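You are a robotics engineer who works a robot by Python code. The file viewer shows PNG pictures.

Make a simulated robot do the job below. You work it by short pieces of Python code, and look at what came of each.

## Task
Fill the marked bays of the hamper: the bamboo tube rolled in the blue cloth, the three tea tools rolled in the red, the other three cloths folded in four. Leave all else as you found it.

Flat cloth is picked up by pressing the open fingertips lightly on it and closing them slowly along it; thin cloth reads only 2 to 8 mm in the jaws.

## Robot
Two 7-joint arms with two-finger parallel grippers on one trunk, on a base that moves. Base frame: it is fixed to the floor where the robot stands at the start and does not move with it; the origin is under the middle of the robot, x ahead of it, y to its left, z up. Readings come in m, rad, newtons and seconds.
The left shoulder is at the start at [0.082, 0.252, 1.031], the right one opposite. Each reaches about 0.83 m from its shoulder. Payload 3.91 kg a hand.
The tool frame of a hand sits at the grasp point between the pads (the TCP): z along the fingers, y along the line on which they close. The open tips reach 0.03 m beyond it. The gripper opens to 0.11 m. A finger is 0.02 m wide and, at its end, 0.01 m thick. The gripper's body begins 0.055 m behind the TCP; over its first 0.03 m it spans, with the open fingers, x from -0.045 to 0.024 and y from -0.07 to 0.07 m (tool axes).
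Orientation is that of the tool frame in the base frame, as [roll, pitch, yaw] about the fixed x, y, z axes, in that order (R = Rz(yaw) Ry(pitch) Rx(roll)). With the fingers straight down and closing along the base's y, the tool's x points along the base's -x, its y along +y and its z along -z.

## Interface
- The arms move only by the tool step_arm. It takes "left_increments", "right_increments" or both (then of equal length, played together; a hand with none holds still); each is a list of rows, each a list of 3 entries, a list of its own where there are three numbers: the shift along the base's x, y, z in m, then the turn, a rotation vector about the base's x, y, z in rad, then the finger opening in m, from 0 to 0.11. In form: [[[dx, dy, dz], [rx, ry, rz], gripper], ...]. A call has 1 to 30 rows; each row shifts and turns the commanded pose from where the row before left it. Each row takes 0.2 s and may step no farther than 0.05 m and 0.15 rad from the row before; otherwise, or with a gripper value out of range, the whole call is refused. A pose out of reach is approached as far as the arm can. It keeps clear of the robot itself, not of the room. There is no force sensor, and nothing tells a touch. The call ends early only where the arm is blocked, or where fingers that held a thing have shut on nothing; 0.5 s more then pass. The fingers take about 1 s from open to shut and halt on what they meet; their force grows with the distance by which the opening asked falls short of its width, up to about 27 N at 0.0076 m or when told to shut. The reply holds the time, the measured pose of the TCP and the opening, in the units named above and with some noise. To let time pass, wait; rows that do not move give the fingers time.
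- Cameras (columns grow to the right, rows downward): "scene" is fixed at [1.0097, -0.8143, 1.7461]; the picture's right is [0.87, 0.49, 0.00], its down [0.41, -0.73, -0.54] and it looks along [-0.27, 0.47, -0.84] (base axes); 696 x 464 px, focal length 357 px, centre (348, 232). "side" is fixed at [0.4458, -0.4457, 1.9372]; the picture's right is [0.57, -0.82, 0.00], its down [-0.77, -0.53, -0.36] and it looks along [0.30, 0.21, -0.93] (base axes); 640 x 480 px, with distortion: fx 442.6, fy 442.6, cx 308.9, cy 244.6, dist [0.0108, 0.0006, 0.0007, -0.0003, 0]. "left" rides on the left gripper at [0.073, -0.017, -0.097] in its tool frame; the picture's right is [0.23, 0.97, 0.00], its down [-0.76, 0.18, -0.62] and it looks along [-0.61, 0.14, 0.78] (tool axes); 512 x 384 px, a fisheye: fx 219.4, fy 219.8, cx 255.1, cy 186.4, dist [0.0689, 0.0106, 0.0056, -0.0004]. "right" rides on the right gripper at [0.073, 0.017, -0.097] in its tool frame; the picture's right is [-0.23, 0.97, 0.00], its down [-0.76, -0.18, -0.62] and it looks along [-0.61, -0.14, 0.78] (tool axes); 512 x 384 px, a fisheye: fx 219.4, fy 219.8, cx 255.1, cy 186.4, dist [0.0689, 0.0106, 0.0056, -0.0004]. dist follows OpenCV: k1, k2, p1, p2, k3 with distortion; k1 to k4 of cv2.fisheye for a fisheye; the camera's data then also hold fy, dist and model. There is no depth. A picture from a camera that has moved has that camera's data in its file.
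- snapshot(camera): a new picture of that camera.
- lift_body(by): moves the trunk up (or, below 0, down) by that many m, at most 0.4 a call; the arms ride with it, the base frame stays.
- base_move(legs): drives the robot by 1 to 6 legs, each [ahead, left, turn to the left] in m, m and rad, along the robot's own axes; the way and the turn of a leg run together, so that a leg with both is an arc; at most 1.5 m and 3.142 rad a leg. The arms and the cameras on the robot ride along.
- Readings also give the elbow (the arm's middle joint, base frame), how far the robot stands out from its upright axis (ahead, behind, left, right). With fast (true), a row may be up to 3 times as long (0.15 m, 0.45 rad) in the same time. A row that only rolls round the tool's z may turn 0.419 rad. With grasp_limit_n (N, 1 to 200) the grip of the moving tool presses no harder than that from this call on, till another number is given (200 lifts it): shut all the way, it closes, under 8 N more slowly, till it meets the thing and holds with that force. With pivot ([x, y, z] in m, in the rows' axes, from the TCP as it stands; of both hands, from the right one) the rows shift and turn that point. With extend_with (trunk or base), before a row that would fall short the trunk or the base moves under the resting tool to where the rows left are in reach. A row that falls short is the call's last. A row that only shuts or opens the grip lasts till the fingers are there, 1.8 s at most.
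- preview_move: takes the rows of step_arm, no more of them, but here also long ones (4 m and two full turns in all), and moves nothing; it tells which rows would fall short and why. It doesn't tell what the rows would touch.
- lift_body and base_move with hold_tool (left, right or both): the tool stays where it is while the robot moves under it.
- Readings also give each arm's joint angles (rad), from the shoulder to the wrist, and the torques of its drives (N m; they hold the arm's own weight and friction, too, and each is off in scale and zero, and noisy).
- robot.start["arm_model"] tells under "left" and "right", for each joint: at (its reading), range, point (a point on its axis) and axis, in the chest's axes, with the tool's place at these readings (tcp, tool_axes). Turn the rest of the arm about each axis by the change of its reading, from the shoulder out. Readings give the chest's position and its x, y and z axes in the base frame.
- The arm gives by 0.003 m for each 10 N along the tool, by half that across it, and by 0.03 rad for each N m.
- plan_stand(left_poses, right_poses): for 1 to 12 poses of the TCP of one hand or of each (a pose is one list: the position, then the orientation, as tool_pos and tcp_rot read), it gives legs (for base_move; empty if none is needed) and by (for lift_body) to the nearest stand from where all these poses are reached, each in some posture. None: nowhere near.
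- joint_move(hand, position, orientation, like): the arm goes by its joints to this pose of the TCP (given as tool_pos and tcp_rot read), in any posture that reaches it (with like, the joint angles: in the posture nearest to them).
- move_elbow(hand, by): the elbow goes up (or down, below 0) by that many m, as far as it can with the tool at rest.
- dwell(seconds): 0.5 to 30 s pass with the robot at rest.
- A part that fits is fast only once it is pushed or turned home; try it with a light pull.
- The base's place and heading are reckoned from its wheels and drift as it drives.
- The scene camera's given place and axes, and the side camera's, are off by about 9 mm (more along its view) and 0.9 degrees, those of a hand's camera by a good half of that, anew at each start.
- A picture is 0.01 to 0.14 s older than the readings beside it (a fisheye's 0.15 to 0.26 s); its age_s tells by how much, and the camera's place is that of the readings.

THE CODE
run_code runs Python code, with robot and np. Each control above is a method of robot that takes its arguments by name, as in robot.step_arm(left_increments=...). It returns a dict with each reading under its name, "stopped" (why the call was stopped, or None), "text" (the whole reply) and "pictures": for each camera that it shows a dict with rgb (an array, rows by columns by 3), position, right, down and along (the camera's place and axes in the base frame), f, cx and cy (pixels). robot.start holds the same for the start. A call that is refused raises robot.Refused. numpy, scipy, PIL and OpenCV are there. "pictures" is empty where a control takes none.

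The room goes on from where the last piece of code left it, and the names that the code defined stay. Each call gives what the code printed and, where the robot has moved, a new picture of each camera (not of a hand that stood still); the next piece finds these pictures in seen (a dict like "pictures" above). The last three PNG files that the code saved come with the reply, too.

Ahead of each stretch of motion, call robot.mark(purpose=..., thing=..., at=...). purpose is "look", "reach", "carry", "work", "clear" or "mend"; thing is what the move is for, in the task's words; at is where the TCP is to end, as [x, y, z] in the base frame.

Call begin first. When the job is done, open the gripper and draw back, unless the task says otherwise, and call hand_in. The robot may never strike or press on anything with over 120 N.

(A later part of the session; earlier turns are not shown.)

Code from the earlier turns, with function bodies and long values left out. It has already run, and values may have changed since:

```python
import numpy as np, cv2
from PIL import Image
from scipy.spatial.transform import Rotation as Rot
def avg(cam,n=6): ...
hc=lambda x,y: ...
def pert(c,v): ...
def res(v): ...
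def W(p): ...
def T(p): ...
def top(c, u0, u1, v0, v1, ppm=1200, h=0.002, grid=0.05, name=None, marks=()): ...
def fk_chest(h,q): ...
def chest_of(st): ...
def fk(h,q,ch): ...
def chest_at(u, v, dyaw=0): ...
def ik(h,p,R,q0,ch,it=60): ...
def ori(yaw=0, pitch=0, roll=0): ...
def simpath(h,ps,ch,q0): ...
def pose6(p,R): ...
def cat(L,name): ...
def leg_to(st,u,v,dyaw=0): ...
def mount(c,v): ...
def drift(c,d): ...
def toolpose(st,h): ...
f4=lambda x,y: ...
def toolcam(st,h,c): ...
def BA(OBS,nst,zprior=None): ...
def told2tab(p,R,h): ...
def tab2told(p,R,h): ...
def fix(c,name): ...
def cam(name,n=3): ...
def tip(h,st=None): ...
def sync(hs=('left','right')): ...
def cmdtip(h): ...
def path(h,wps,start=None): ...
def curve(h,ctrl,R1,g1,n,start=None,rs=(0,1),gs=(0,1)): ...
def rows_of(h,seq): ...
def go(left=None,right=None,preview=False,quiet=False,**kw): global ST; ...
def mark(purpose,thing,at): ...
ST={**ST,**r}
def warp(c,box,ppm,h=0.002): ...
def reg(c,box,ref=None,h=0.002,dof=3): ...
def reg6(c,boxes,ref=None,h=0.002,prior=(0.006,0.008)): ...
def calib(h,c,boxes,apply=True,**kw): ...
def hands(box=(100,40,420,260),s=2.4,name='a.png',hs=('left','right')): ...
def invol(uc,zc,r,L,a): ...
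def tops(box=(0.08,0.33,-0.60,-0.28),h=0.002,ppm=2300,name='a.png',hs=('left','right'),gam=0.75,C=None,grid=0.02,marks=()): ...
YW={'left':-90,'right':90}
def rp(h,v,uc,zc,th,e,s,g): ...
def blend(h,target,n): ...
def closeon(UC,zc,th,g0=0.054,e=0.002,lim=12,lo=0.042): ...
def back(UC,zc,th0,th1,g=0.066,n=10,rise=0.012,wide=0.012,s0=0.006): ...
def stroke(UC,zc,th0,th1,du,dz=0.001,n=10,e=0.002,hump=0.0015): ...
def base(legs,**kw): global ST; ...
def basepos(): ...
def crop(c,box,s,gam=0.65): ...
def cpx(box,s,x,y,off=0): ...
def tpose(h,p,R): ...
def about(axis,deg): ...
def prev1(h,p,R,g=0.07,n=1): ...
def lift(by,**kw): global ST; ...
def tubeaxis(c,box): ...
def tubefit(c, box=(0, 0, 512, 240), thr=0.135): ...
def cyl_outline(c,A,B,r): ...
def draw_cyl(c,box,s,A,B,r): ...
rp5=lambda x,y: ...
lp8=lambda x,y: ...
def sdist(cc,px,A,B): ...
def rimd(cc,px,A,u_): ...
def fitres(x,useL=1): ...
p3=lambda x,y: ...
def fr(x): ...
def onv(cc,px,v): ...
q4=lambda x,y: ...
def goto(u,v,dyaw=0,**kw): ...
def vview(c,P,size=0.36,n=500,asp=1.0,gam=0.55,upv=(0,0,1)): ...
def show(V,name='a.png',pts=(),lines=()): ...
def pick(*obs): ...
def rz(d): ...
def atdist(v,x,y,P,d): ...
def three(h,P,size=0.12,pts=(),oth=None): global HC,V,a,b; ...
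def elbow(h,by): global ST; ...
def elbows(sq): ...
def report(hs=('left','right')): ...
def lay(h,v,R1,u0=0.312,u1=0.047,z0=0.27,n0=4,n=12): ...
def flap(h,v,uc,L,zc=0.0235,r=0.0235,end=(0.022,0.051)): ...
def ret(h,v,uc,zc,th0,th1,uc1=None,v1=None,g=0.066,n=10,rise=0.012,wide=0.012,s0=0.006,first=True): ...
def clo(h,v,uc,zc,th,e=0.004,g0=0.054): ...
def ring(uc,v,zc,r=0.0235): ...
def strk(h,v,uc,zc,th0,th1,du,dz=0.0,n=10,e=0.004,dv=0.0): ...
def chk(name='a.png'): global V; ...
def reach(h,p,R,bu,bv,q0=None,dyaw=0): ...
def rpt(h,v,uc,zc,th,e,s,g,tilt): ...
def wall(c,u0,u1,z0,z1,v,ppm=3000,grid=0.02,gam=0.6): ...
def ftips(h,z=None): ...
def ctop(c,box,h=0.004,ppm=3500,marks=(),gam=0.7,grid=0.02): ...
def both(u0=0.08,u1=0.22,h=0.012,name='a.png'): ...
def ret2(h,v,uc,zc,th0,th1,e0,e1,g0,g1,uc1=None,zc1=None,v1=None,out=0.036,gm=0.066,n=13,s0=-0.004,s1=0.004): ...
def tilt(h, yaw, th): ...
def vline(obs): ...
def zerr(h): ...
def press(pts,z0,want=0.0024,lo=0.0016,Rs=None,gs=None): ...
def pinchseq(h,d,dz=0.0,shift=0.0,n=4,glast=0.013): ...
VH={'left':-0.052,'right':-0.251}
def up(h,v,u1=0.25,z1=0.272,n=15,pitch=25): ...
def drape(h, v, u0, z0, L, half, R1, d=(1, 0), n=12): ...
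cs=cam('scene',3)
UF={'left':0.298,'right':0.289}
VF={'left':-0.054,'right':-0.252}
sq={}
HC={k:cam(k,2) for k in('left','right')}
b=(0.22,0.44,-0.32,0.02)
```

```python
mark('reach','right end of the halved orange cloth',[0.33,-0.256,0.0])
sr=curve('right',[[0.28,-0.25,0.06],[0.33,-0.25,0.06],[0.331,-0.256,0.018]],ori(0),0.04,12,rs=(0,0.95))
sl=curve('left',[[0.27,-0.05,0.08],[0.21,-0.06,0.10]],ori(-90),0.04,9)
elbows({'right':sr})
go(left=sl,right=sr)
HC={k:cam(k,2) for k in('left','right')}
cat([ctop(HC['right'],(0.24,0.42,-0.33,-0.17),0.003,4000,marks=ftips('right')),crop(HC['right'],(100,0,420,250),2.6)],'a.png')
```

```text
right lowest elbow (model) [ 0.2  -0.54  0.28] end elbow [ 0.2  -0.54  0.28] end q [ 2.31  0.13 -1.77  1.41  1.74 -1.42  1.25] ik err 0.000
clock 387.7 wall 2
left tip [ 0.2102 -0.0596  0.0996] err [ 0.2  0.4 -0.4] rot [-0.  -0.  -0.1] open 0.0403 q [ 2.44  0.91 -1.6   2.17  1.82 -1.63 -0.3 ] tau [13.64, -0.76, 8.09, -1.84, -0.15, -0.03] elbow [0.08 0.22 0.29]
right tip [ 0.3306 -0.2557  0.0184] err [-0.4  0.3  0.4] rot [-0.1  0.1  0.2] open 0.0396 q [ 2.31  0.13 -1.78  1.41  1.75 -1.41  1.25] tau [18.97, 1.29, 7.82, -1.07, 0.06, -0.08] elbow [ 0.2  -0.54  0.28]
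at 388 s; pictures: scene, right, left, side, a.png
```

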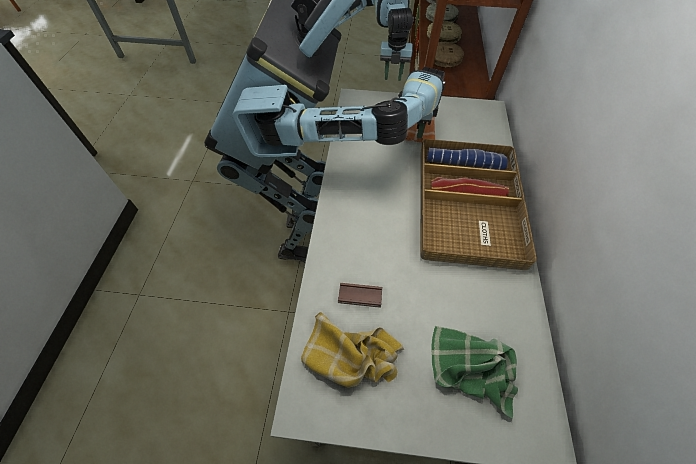

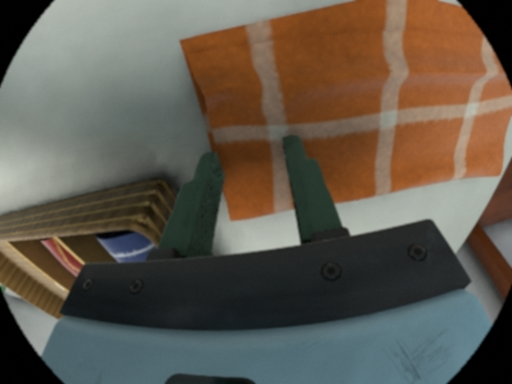

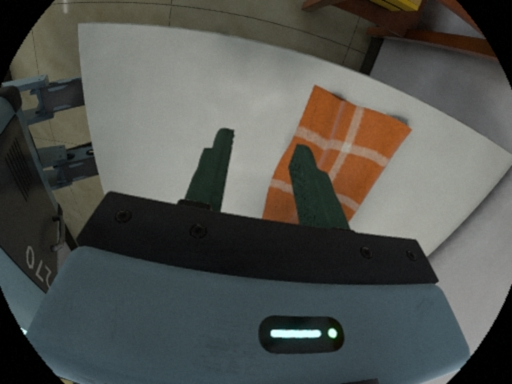

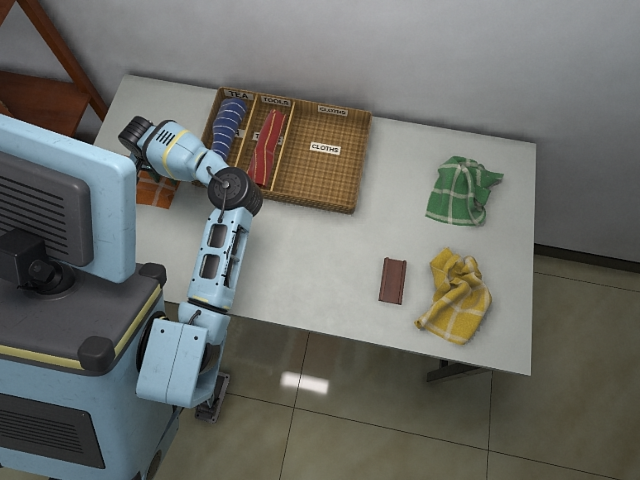

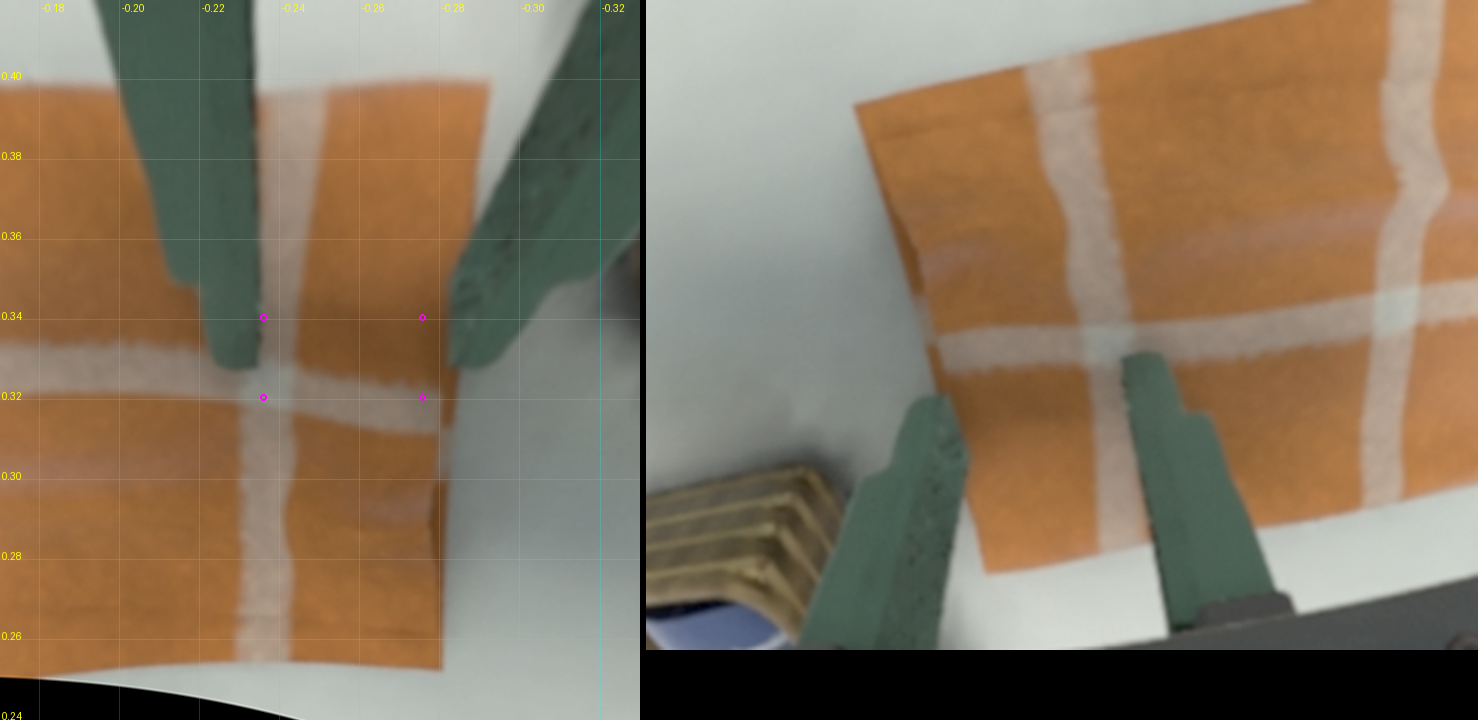

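```python
dz=press({'right':[0.329,-0.2565]},{'right':-0.001},want=0.003,lo=0.0022); print(dz)
go(right=pinchseq('right',(0,1),dz=dz['right'],n=6),grasp_limit_n=200)
HC={k:cam(k,2) for k in('left','right')}; cs=cam('scene',3)
cat([crop(HC['right'],(130,0,390,250),3),Image.fromarray(vview(cs,[0.33,-0.26,0.01],0.18,700,1.07)['rgb'])],'a.png')
```

```text
clock 388.5 wall 1
right tip [ 0.3288 -0.2562  0.0024] err [-0.2  0.3  3.4] rot [-0.1 -0.   0.2] open 0.0396 q [ 2.29  0.13 -1.79  1.42  1.73 -1.39  1.25] tau [15.76, 0.02, 5.86, -1.13, -0.01, 0.08] elbow [ 0.2  -0.54  0.27]
{'right': 0.0003974998459039805}
clock 391.1 wall 5
right tip [ 0.3293 -0.2569  0.0026] err [ 0.3 -0.4  3.2] rot [ 0.1 -0.3 -0. ] open 0.0123 q [ 2.29  0.13 -1.79  1.42  1.72 -1.39  1.26] tau [16.1, 0.19, 6.31, -0.83, -0.03, 0.21] elbow [ 0.2  -0.54  0.27]
at 391 s; pictures: scene, right, side, a.png
```

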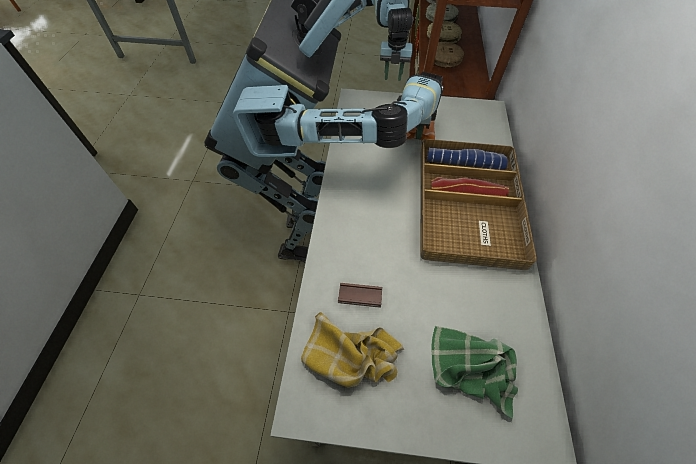

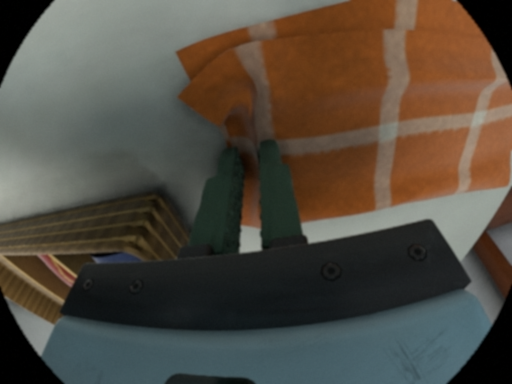

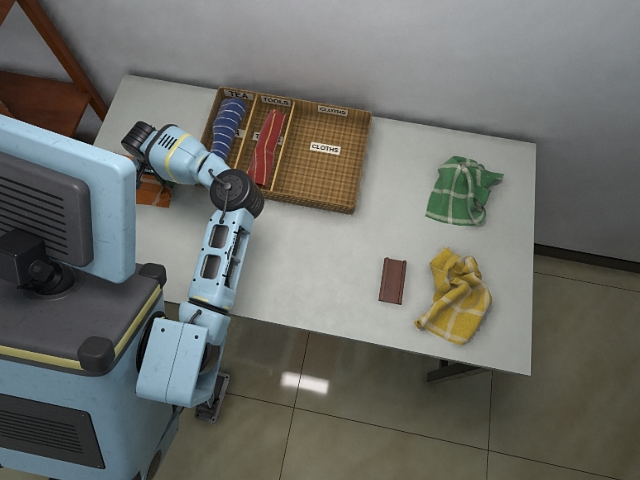

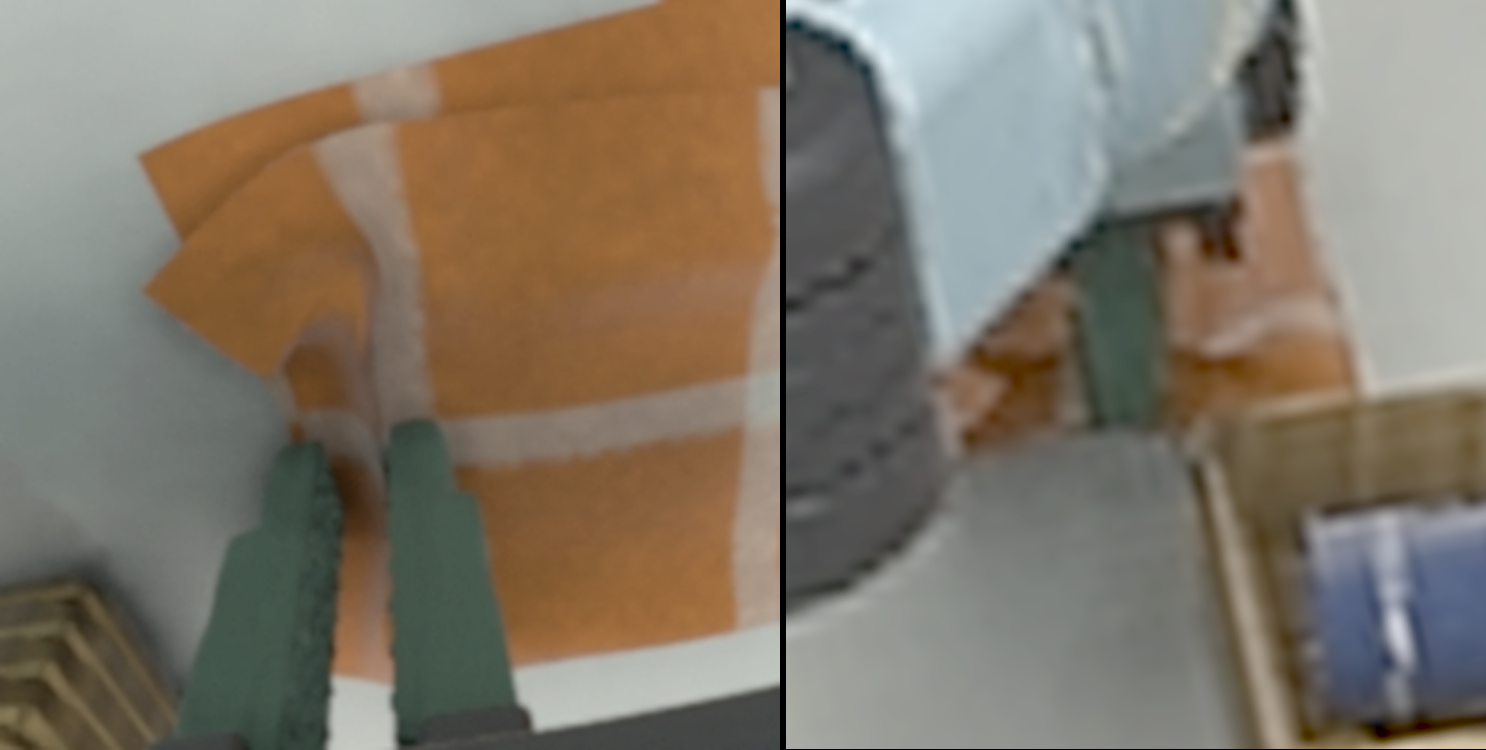

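```python
go(right=path('right',[(cmdtip('right')[0]+[0,0,0.002],None,0.0,1)]),grasp_limit_n=200)
assert ST['right_opening']>0.0012
mark('carry','halved orange cloth to the CLOTHS bay',[0.425,-0.74,0.25])
go(right=curve('right',[[0.329,-0.256,0.03],[0.329,-0.262,0.07]],ori(0),0.0,5),grasp_limit_n=200)
HC={k:cam(k,2) for k in('left','right')}; cs=cam('scene',3)
cat([crop(HC['right'],(130,0,420,250),2.8),Image.fromarray(vview(cs,[0.33,-0.24,0.03],0.22,700,1.0)['rgb'])],'a.png')
```

```text
clock 391.9 wall 2
right tip [ 0.3287 -0.2559  0.0028] err [-0.3  0.6  1.4] rot [ 0.  -0.4 -0. ] open 0.002 q [ 2.29  0.13 -1.79  1.42  1.72 -1.39  1.27] tau [17.71, 0.93, 7.05, -0.5, 0.09, -0.09] elbow [ 0.2  -0.54  0.27]
clock 393.5 wall 5
right tip [ 0.329  -0.2624  0.0706] err [-0.  -0.4  0.6] rot [ 0. -0. -0.] open 0.002 q [ 2.39  0.16 -1.72  1.42  1.81 -1.49  1.24] tau [18.05, 0.55, 7.71, -1.38, 0.01, 0.02] elbow [ 0.19 -0.54  0.3 ]
at 394 s; pictures: scene, right, side, a.png
```

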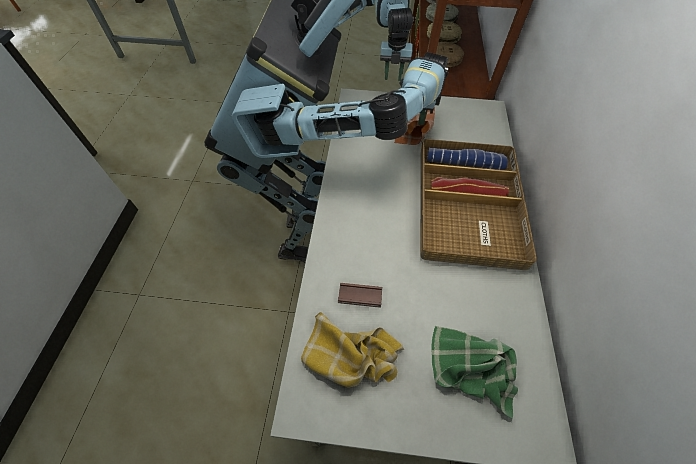

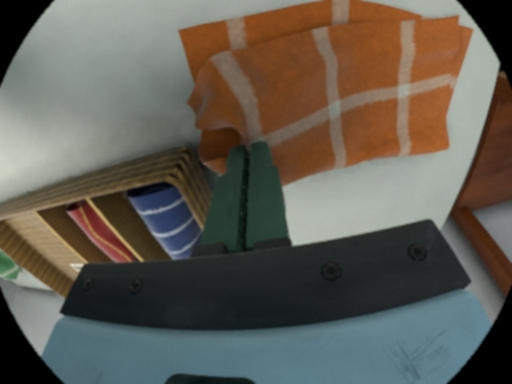

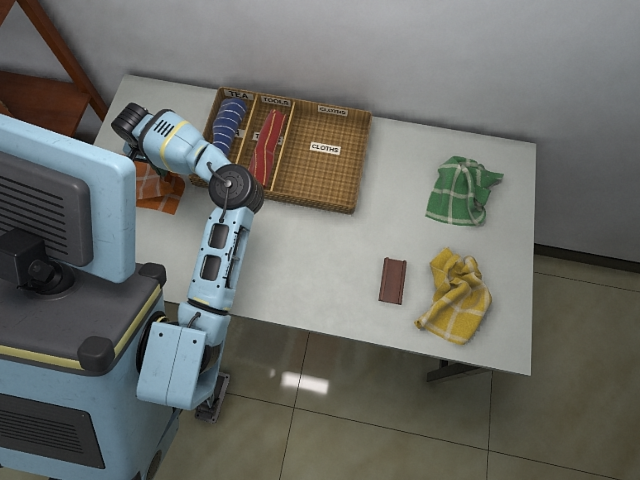

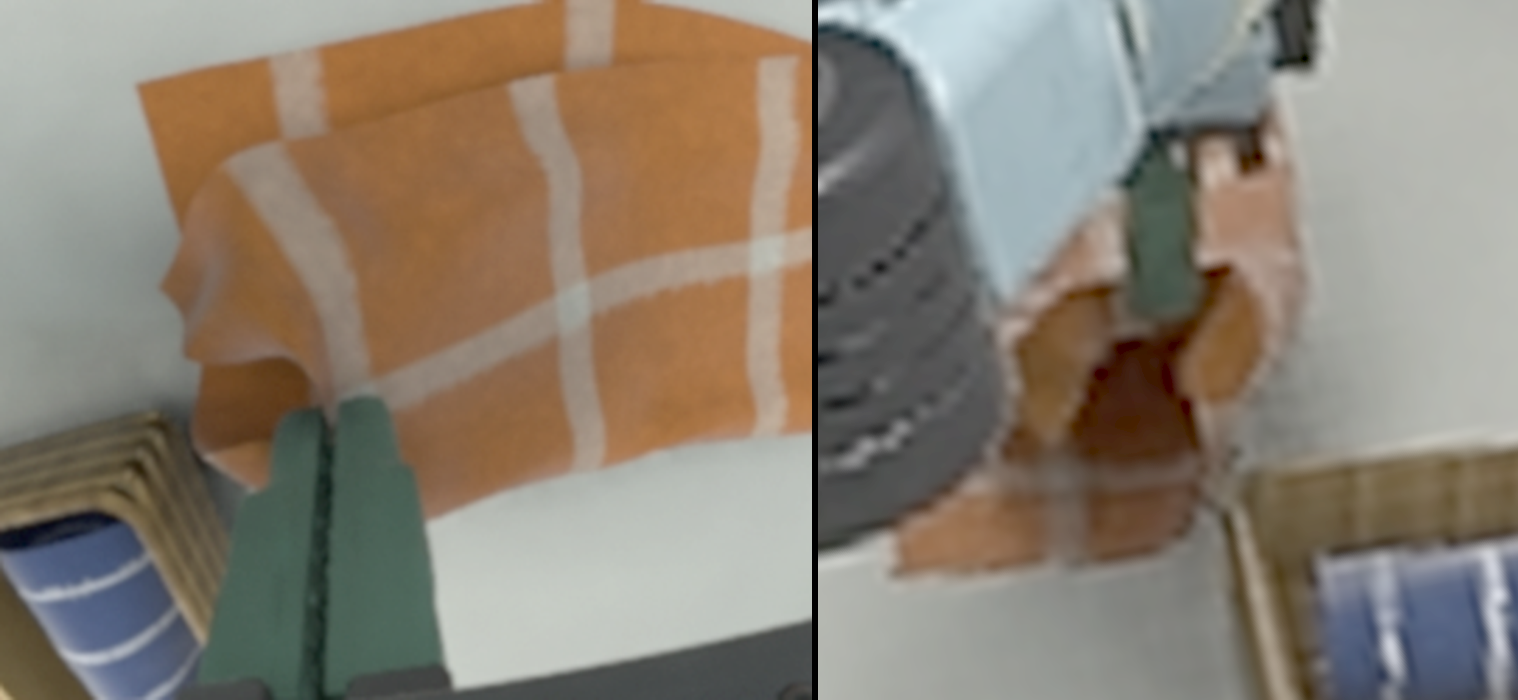

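```python
b=(0.2,0.44,-0.33,0.01)
cat([ctop(HC['left'],b,0.003,2200),ctop(HC['right'],b,0.003,2200,marks=ftips('right'))],'a.png')
```

```text
at 394 s; pictures: a.png
```

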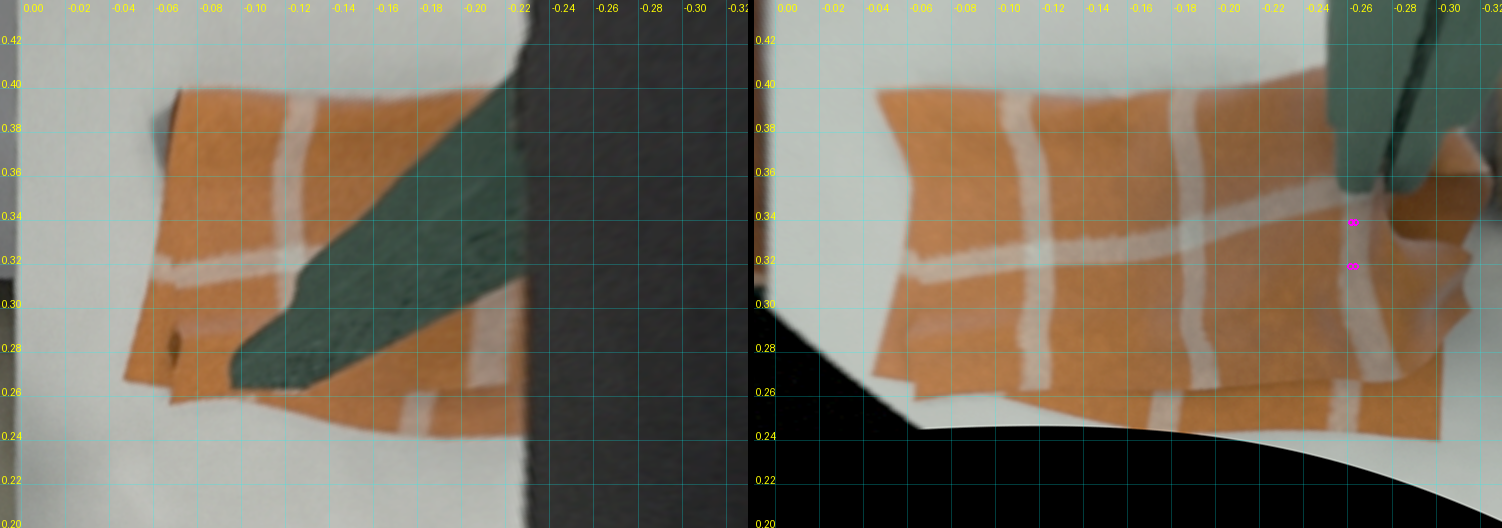

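```python
mark('mend','upper layer of the orange cloth',[0.314,-0.264,0.007])
s=curve('right',[[0.338,-0.258,0.04],[0.335,-0.26,0.018],[0.322,-0.262,0.010]],ori(-5),0.0,6)
go(right=s,grasp_limit_n=200)
HC={k:cam(k,2) for k in('left','right')}; cs=cam('scene',3)
cat([ctop(HC['left'],b,0.003,2200),ctop(HC['right'],b,0.003,2200,marks=ftips('right'))],'a.png')
cat([crop(HC['right'],(130,0,420,250),2.8),Image.fromarray(vview(cs,[0.33,-0.24,0.03],0.22,700,1.0)['rgb'])],'b.png')
```

```text
clock 395.3 wall 5
right tip [ 0.3217 -0.2618  0.0106] err [-0.3  0.2  0.6] rot [-0.1 -0.3  0.4] open 0.002 q [ 2.31  0.16 -1.79  1.47  1.73 -1.39  1.36] tau [17.62, 1.24, 7.52, -0.89, -0.08, 0.04] elbow [ 0.2  -0.54  0.28]
at 395 s; pictures: scene, right, side, a.png, b.png
```

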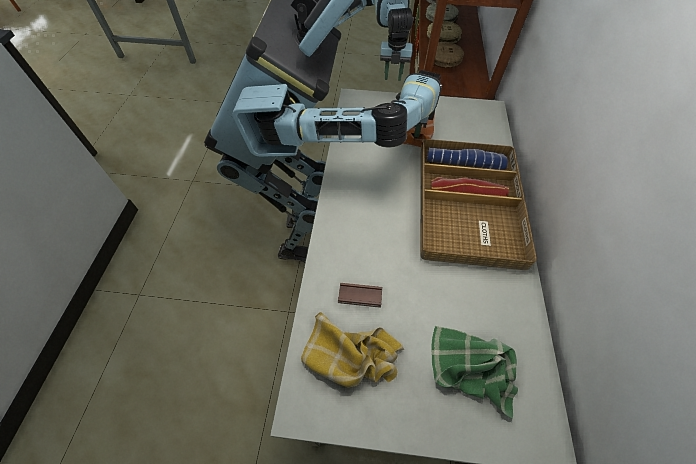

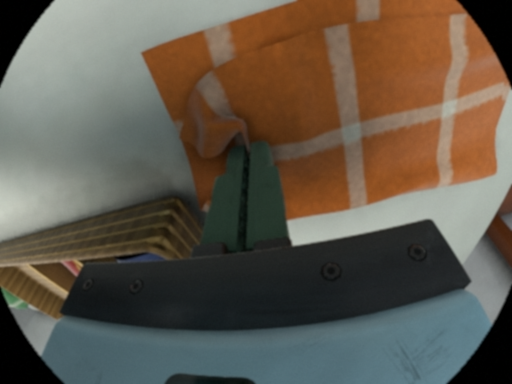

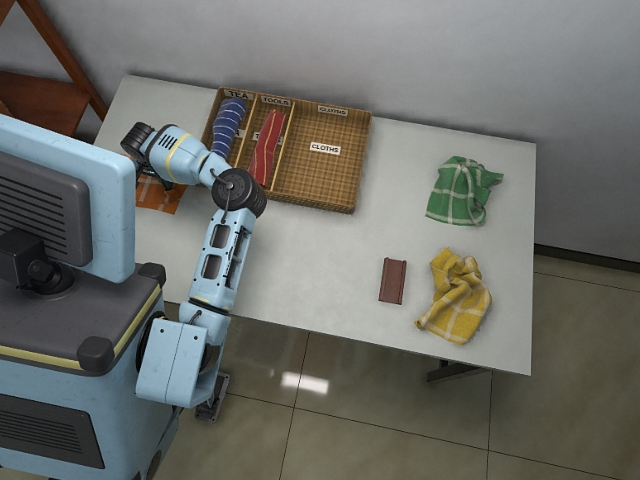

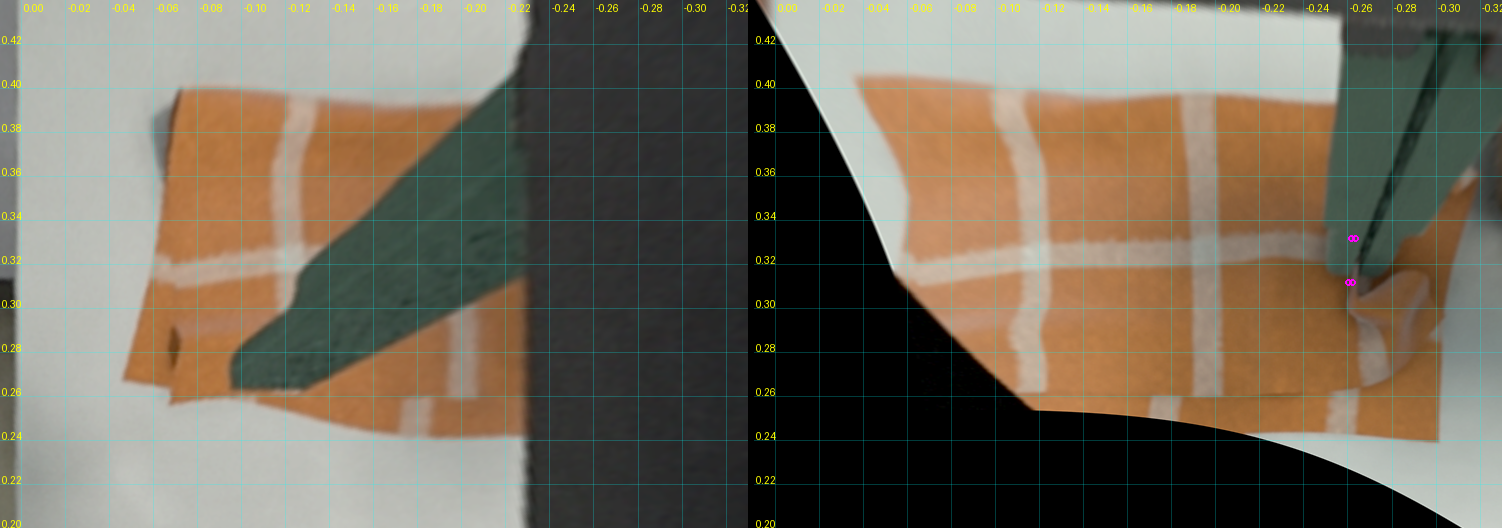

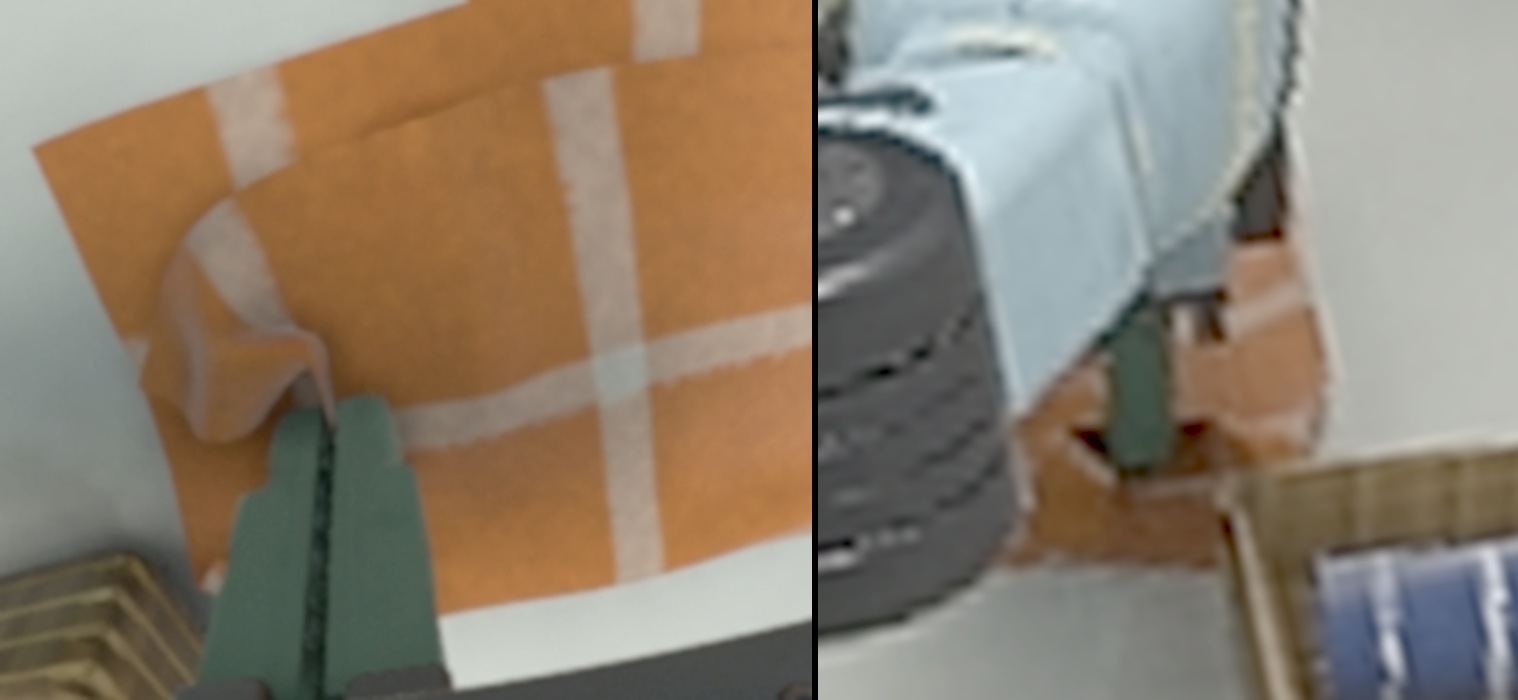

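```python
s=path('right',[([0.313,-0.263,0.008],None,0.0,1),([0.312,-0.27,0.0075],None,0.016,1),([0.311,-0.284,0.0075],None,0.046,2),([0.305,-0.275,0.05],None,0.046,3)])
go(right=s,grasp_limit_n=200)
HC={k:cam(k,2) for k in('left','right')}; cs=cam('scene',3)
cat([ctop(HC['left'],b,0.003,2200),ctop(HC['right'],b,0.003,2200,marks=ftips('right'))],'a.png')
cat([crop(HC['right'],(130,0,420,250),2.8),Image.fromarray(vview(cs,[0.33,-0.24,0.03],0.22,700,1.0)['rgb'])],'b.png')
```

```text
clock 397.1 wall 3
right tip [ 0.3046 -0.2745  0.0509] err [-0.4  0.5  0.9] rot [-0.1  0.1  0. ] open 0.0458 q [ 2.39  0.21 -1.76  1.56  1.79 -1.44  1.4 ] tau [17.77, 0.37, 8.0, -1.81, 0.07, -0.08] elbow [ 0.19 -0.56  0.3 ]
at 397 s; pictures: scene, right, side, a.png, b.png
```

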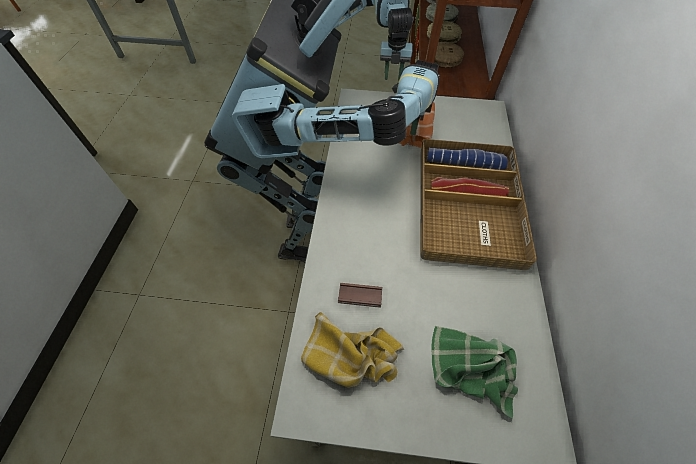

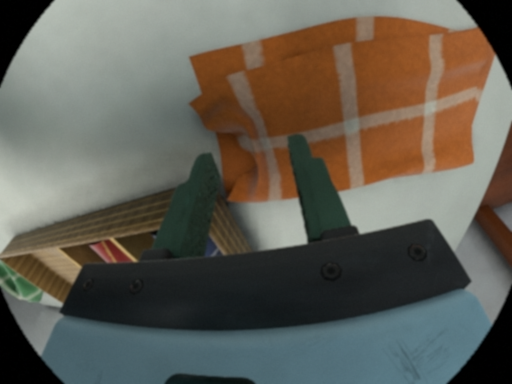

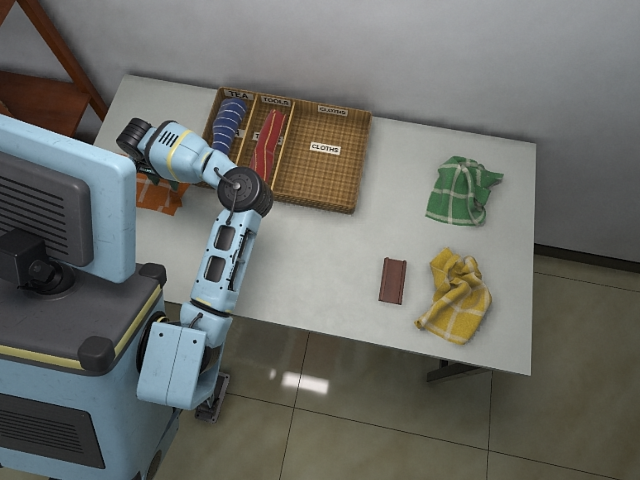

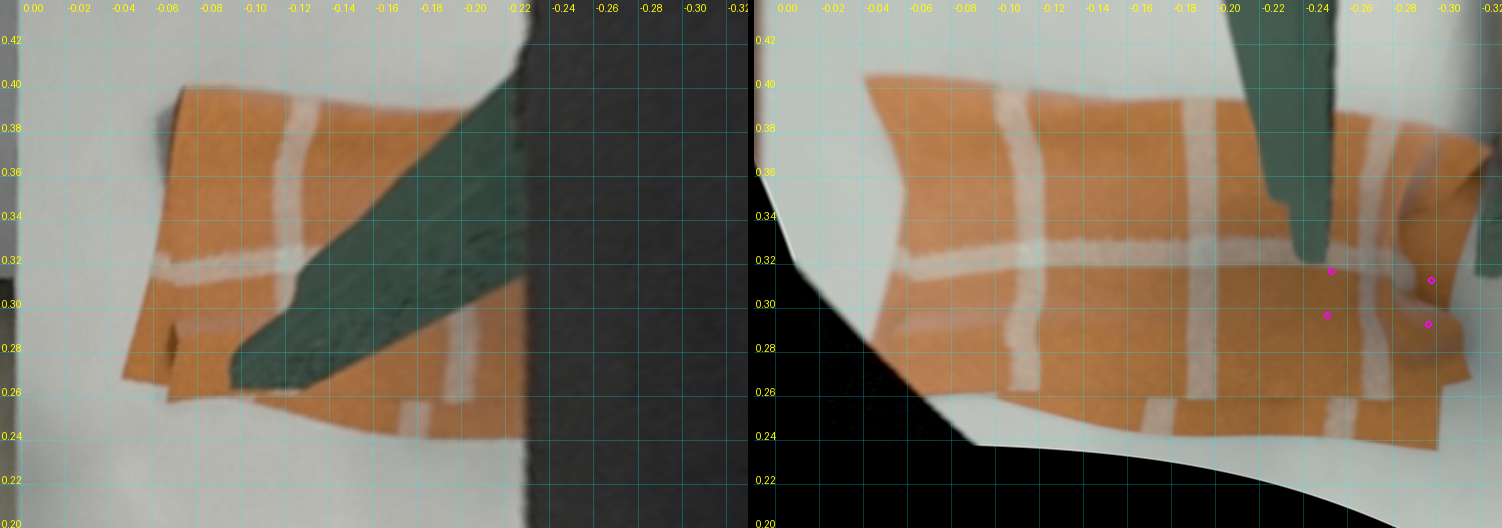

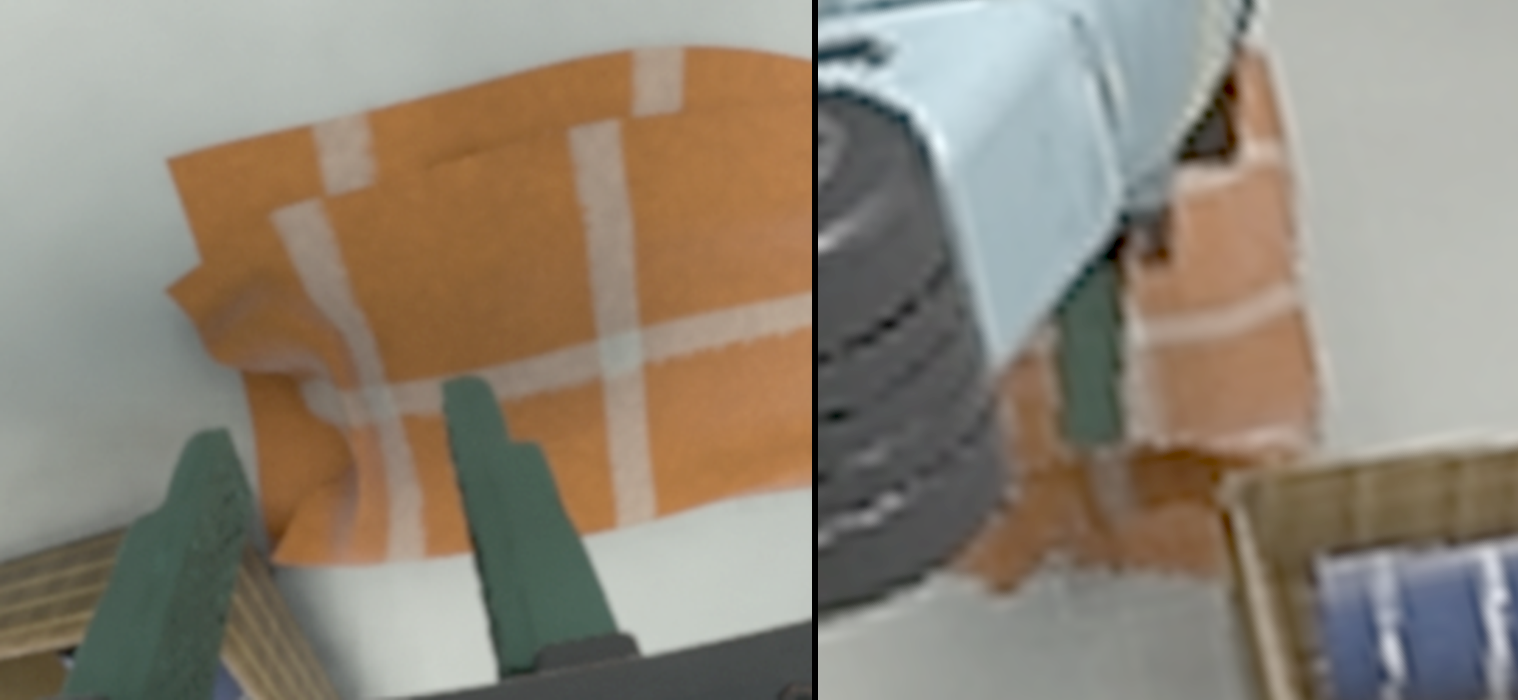

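```python
mark('mend','upper layer of the orange cloth',[0.286,-0.19,0.003])
sr=curve('right',[[0.29,-0.278,0.055],[0.286,-0.28,0.024]],ori(90,-0.6),0.036,12,rs=(0,0.95))
sl=curve('left',[[0.26,-0.09,0.08],[0.285,-0.097,0.024]],ori(-90,-0.6),0.036,12)
go(left=sl,right=sr)
HC={k:cam(k,2) for k in('left','right')}
cat([ctop(HC['left'],(0.22,0.38,-0.19,-0.03),0.003,4400,marks=ftips('left')),ctop(HC['right'],(0.22,0.38,-0.34,-0.18),0.003,4400,marks=ftips('right'))],'a.png')
cat([crop(HC[k],(130,10,390,230),3) for k in('left','right')],'b.png')
```

```text
clock 400.0 wall 3
left tip [ 0.2845 -0.097   0.0233] err [-0.5  0.  -0.7] rot [ 0.   0.2 -0.1] open 0.0374 q [ 2.28  0.71 -1.69  1.89  1.66 -1.51 -0.4 ] tau [17.36, 0.87, 8.78, 0.16, -0.08, -0.05] elbow [0.13 0.18 0.26]
right tip [ 0.2854 -0.28    0.0248] err [-0.6 -0.   0.8] rot [0.1 0.  0.1] open 0.0367 q [ 2.29  0.25 -1.7   1.66  1.7  -1.46 -0.18] tau [17.65, 0.72, 8.44, -0.34, 0.0, -0.1] elbow [ 0.19 -0.58  0.27]
at 400 s; pictures: scene, right, left, side, a.png, b.png
```

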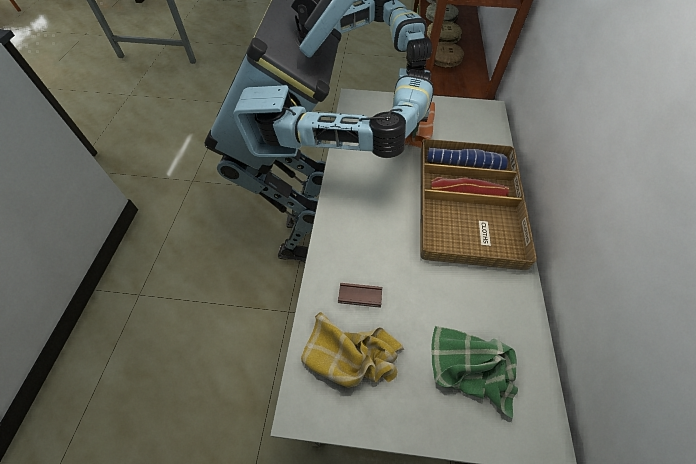

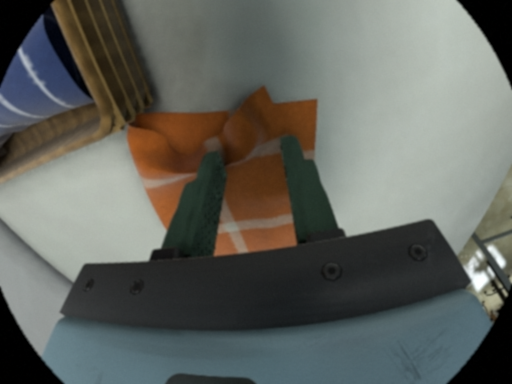

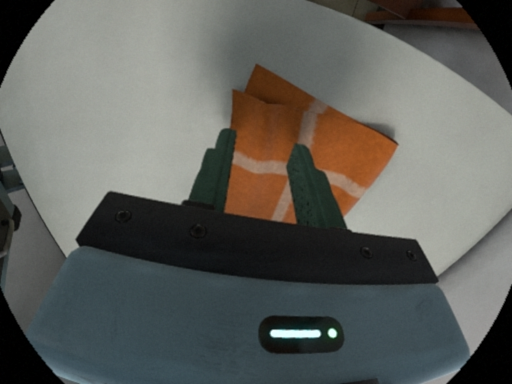

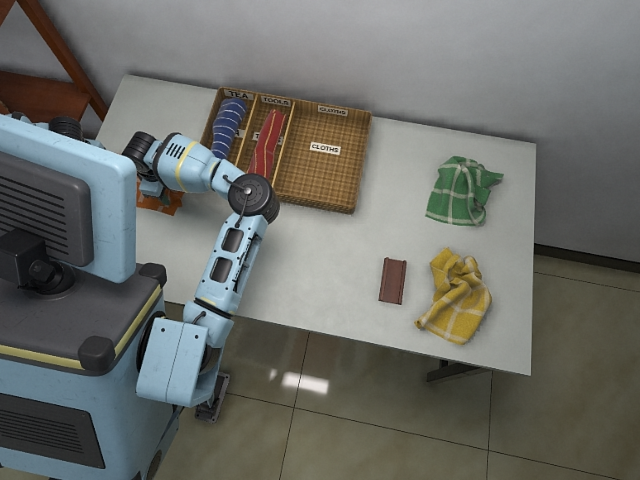

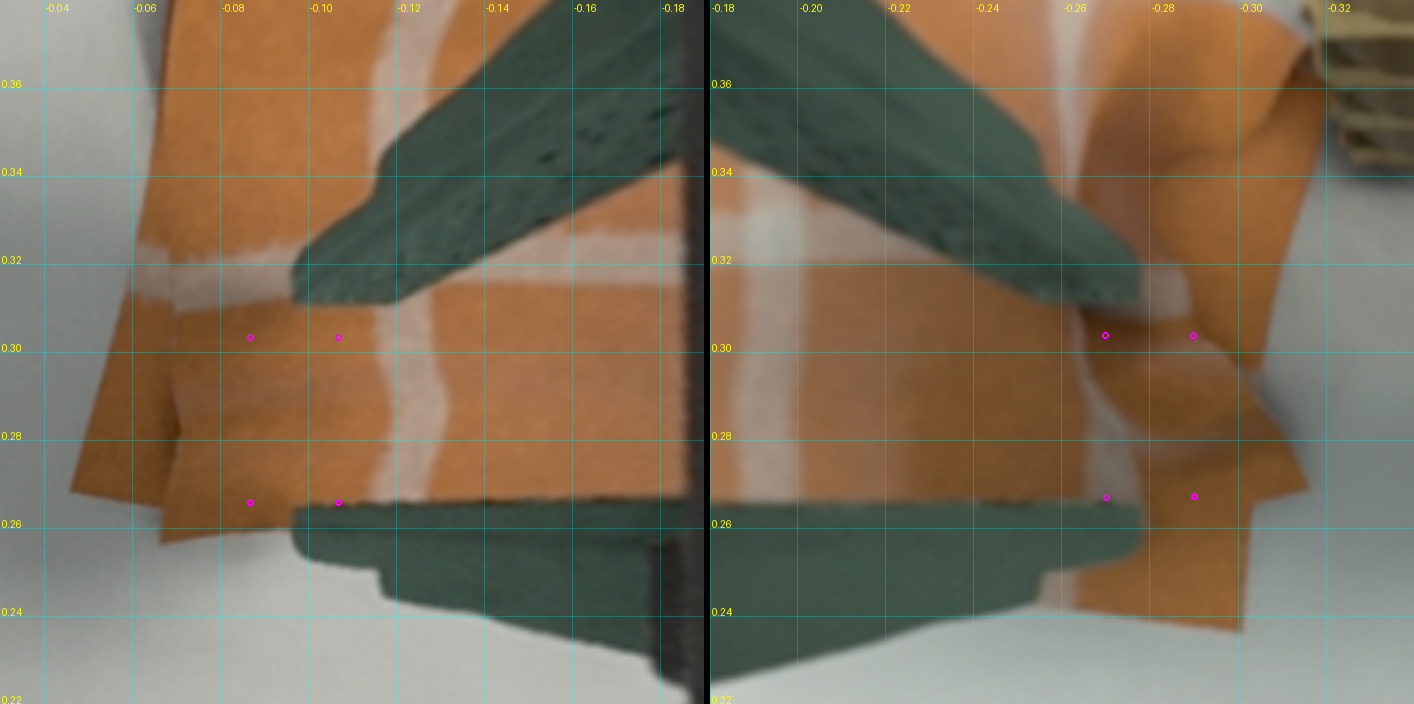

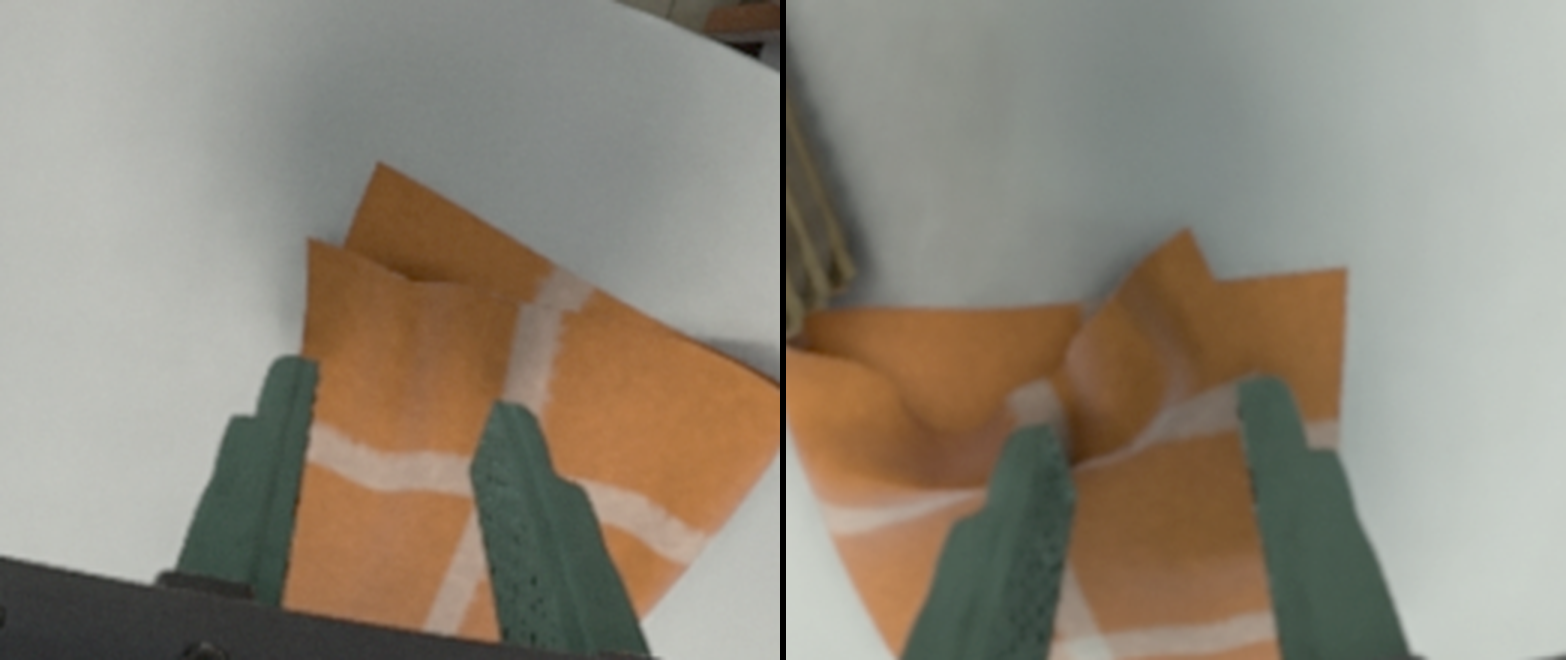

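```python
report()
mark('mend','upper layer of the orange cloth',[0.275,-0.176,0.003])
go(left=path('left',[([0.283,-0.097,0.016],None,0.032,2)]),right=path('right',[([0.282,-0.254,0.02],None,0.032,2)]),quiet=True)
dz=press({'left':[0.283,-0.097],'right':[0.282,-0.254]},{'left':-0.0012,'right':-0.0002},want=0.0027,lo=0.002); print(dz)
go(left=pinchseq('left',(-1,0),dz=dz['left'],shift=0.012,n=5),right=pinchseq('right',(-1,0),dz=dz['right'],shift=0.012,n=5),grasp_limit_n=200)
HC={k:cam(k,2) for k in('left','right')}
cat([crop(HC[k],(130,10,390,230),3) for k in('left','right')],'b.png')
```

```text
left tip [ 0.2845 -0.097   0.0233] err [-0.5  0.  -0.7] rot [ 0.   0.2 -0.1] open 0.0374 q [ 2.28  0.71 -1.69  1.89  1.66 -1.51 -0.4 ] tau [17.36, 0.87, 8.78, 0.16, -0.08, -0.05] elbow [0.13 0.18 0.26]
right tip [ 0.2854 -0.28    0.0248] err [-0.6 -0.   0.8] rot [0.1 0.  0.1] open 0.0367 q [ 2.29  0.25 -1.7   1.66  1.7  -1.46 -0.18] tau [17.65, 0.72, 8.44, -0.34, 0.0, -0.1] elbow [ 0.19 -0.58  0.27]
clock 401.9 wall 1
left tip [ 0.2828 -0.0966  0.0005] err [-0.2  0.4  1.7] rot [ 0.   0.1 -0.1] open 0.0312 q [ 2.26  0.71 -1.73  1.9   1.62 -1.46 -0.39] tau [15.71, 0.37, 7.92, -0.18, 0.06, -0.09] elbow [0.13 0.18 0.25]
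right tip [ 0.2821 -0.2538  0.0034] err [0.1 0.2 3.6] rot [ 0.2 -0.1  0.1] open 0.0319 q [ 2.24  0.18 -1.72  1.6   1.66 -1.44 -0.16] tau [14.87, -0.68, 6.38, -0.59, 0.06, 0.13] elbow [ 0.2  -0.55  0.26]
clock 402.2 wall 1
left tip [ 0.2829 -0.0968  0.0004] err [-0.1  0.2  2.6] rot [ 0.   0.  -0.1] open 0.0312 q [ 2.26  0.71 -1.73  1.89  1.62 -1.46 -0.39] tau [13.6, -0.31, 7.1, -0.25, -0.17, 0.29] elbow [0.13 0.18 0.25]
{'left': -0.00010033277276928331, 'right': 0.0008988092871716558}
clock 403.7 wall 4
left tip [ 0.2763 -0.097   0.0004] err [0.4 0.  2.7] rot [-0.2 -0.1 -0.1] open 0.0121 q [ 2.26  0.72 -1.73  1.92  1.61 -1.46 -0.38] tau [14.12, 0.49, 6.64, 0.33, 0.11, -0.28] elbow [0.13 0.18 0.25]
right tip [ 0.275  -0.2538  0.0034] err [0.2 0.2 2.7] rot [ 0.4 -0.3 -0. ] open 0.0125 q [ 2.25  0.19 -1.72  1.64  1.65 -1.43 -0.13] tau [15.5, 0.25, 6.69, 0.04, 0.27, -0.12] elbow [ 0.2  -0.56  0.26]
at 404 s; pictures: scene, right, left, side, b.png
```

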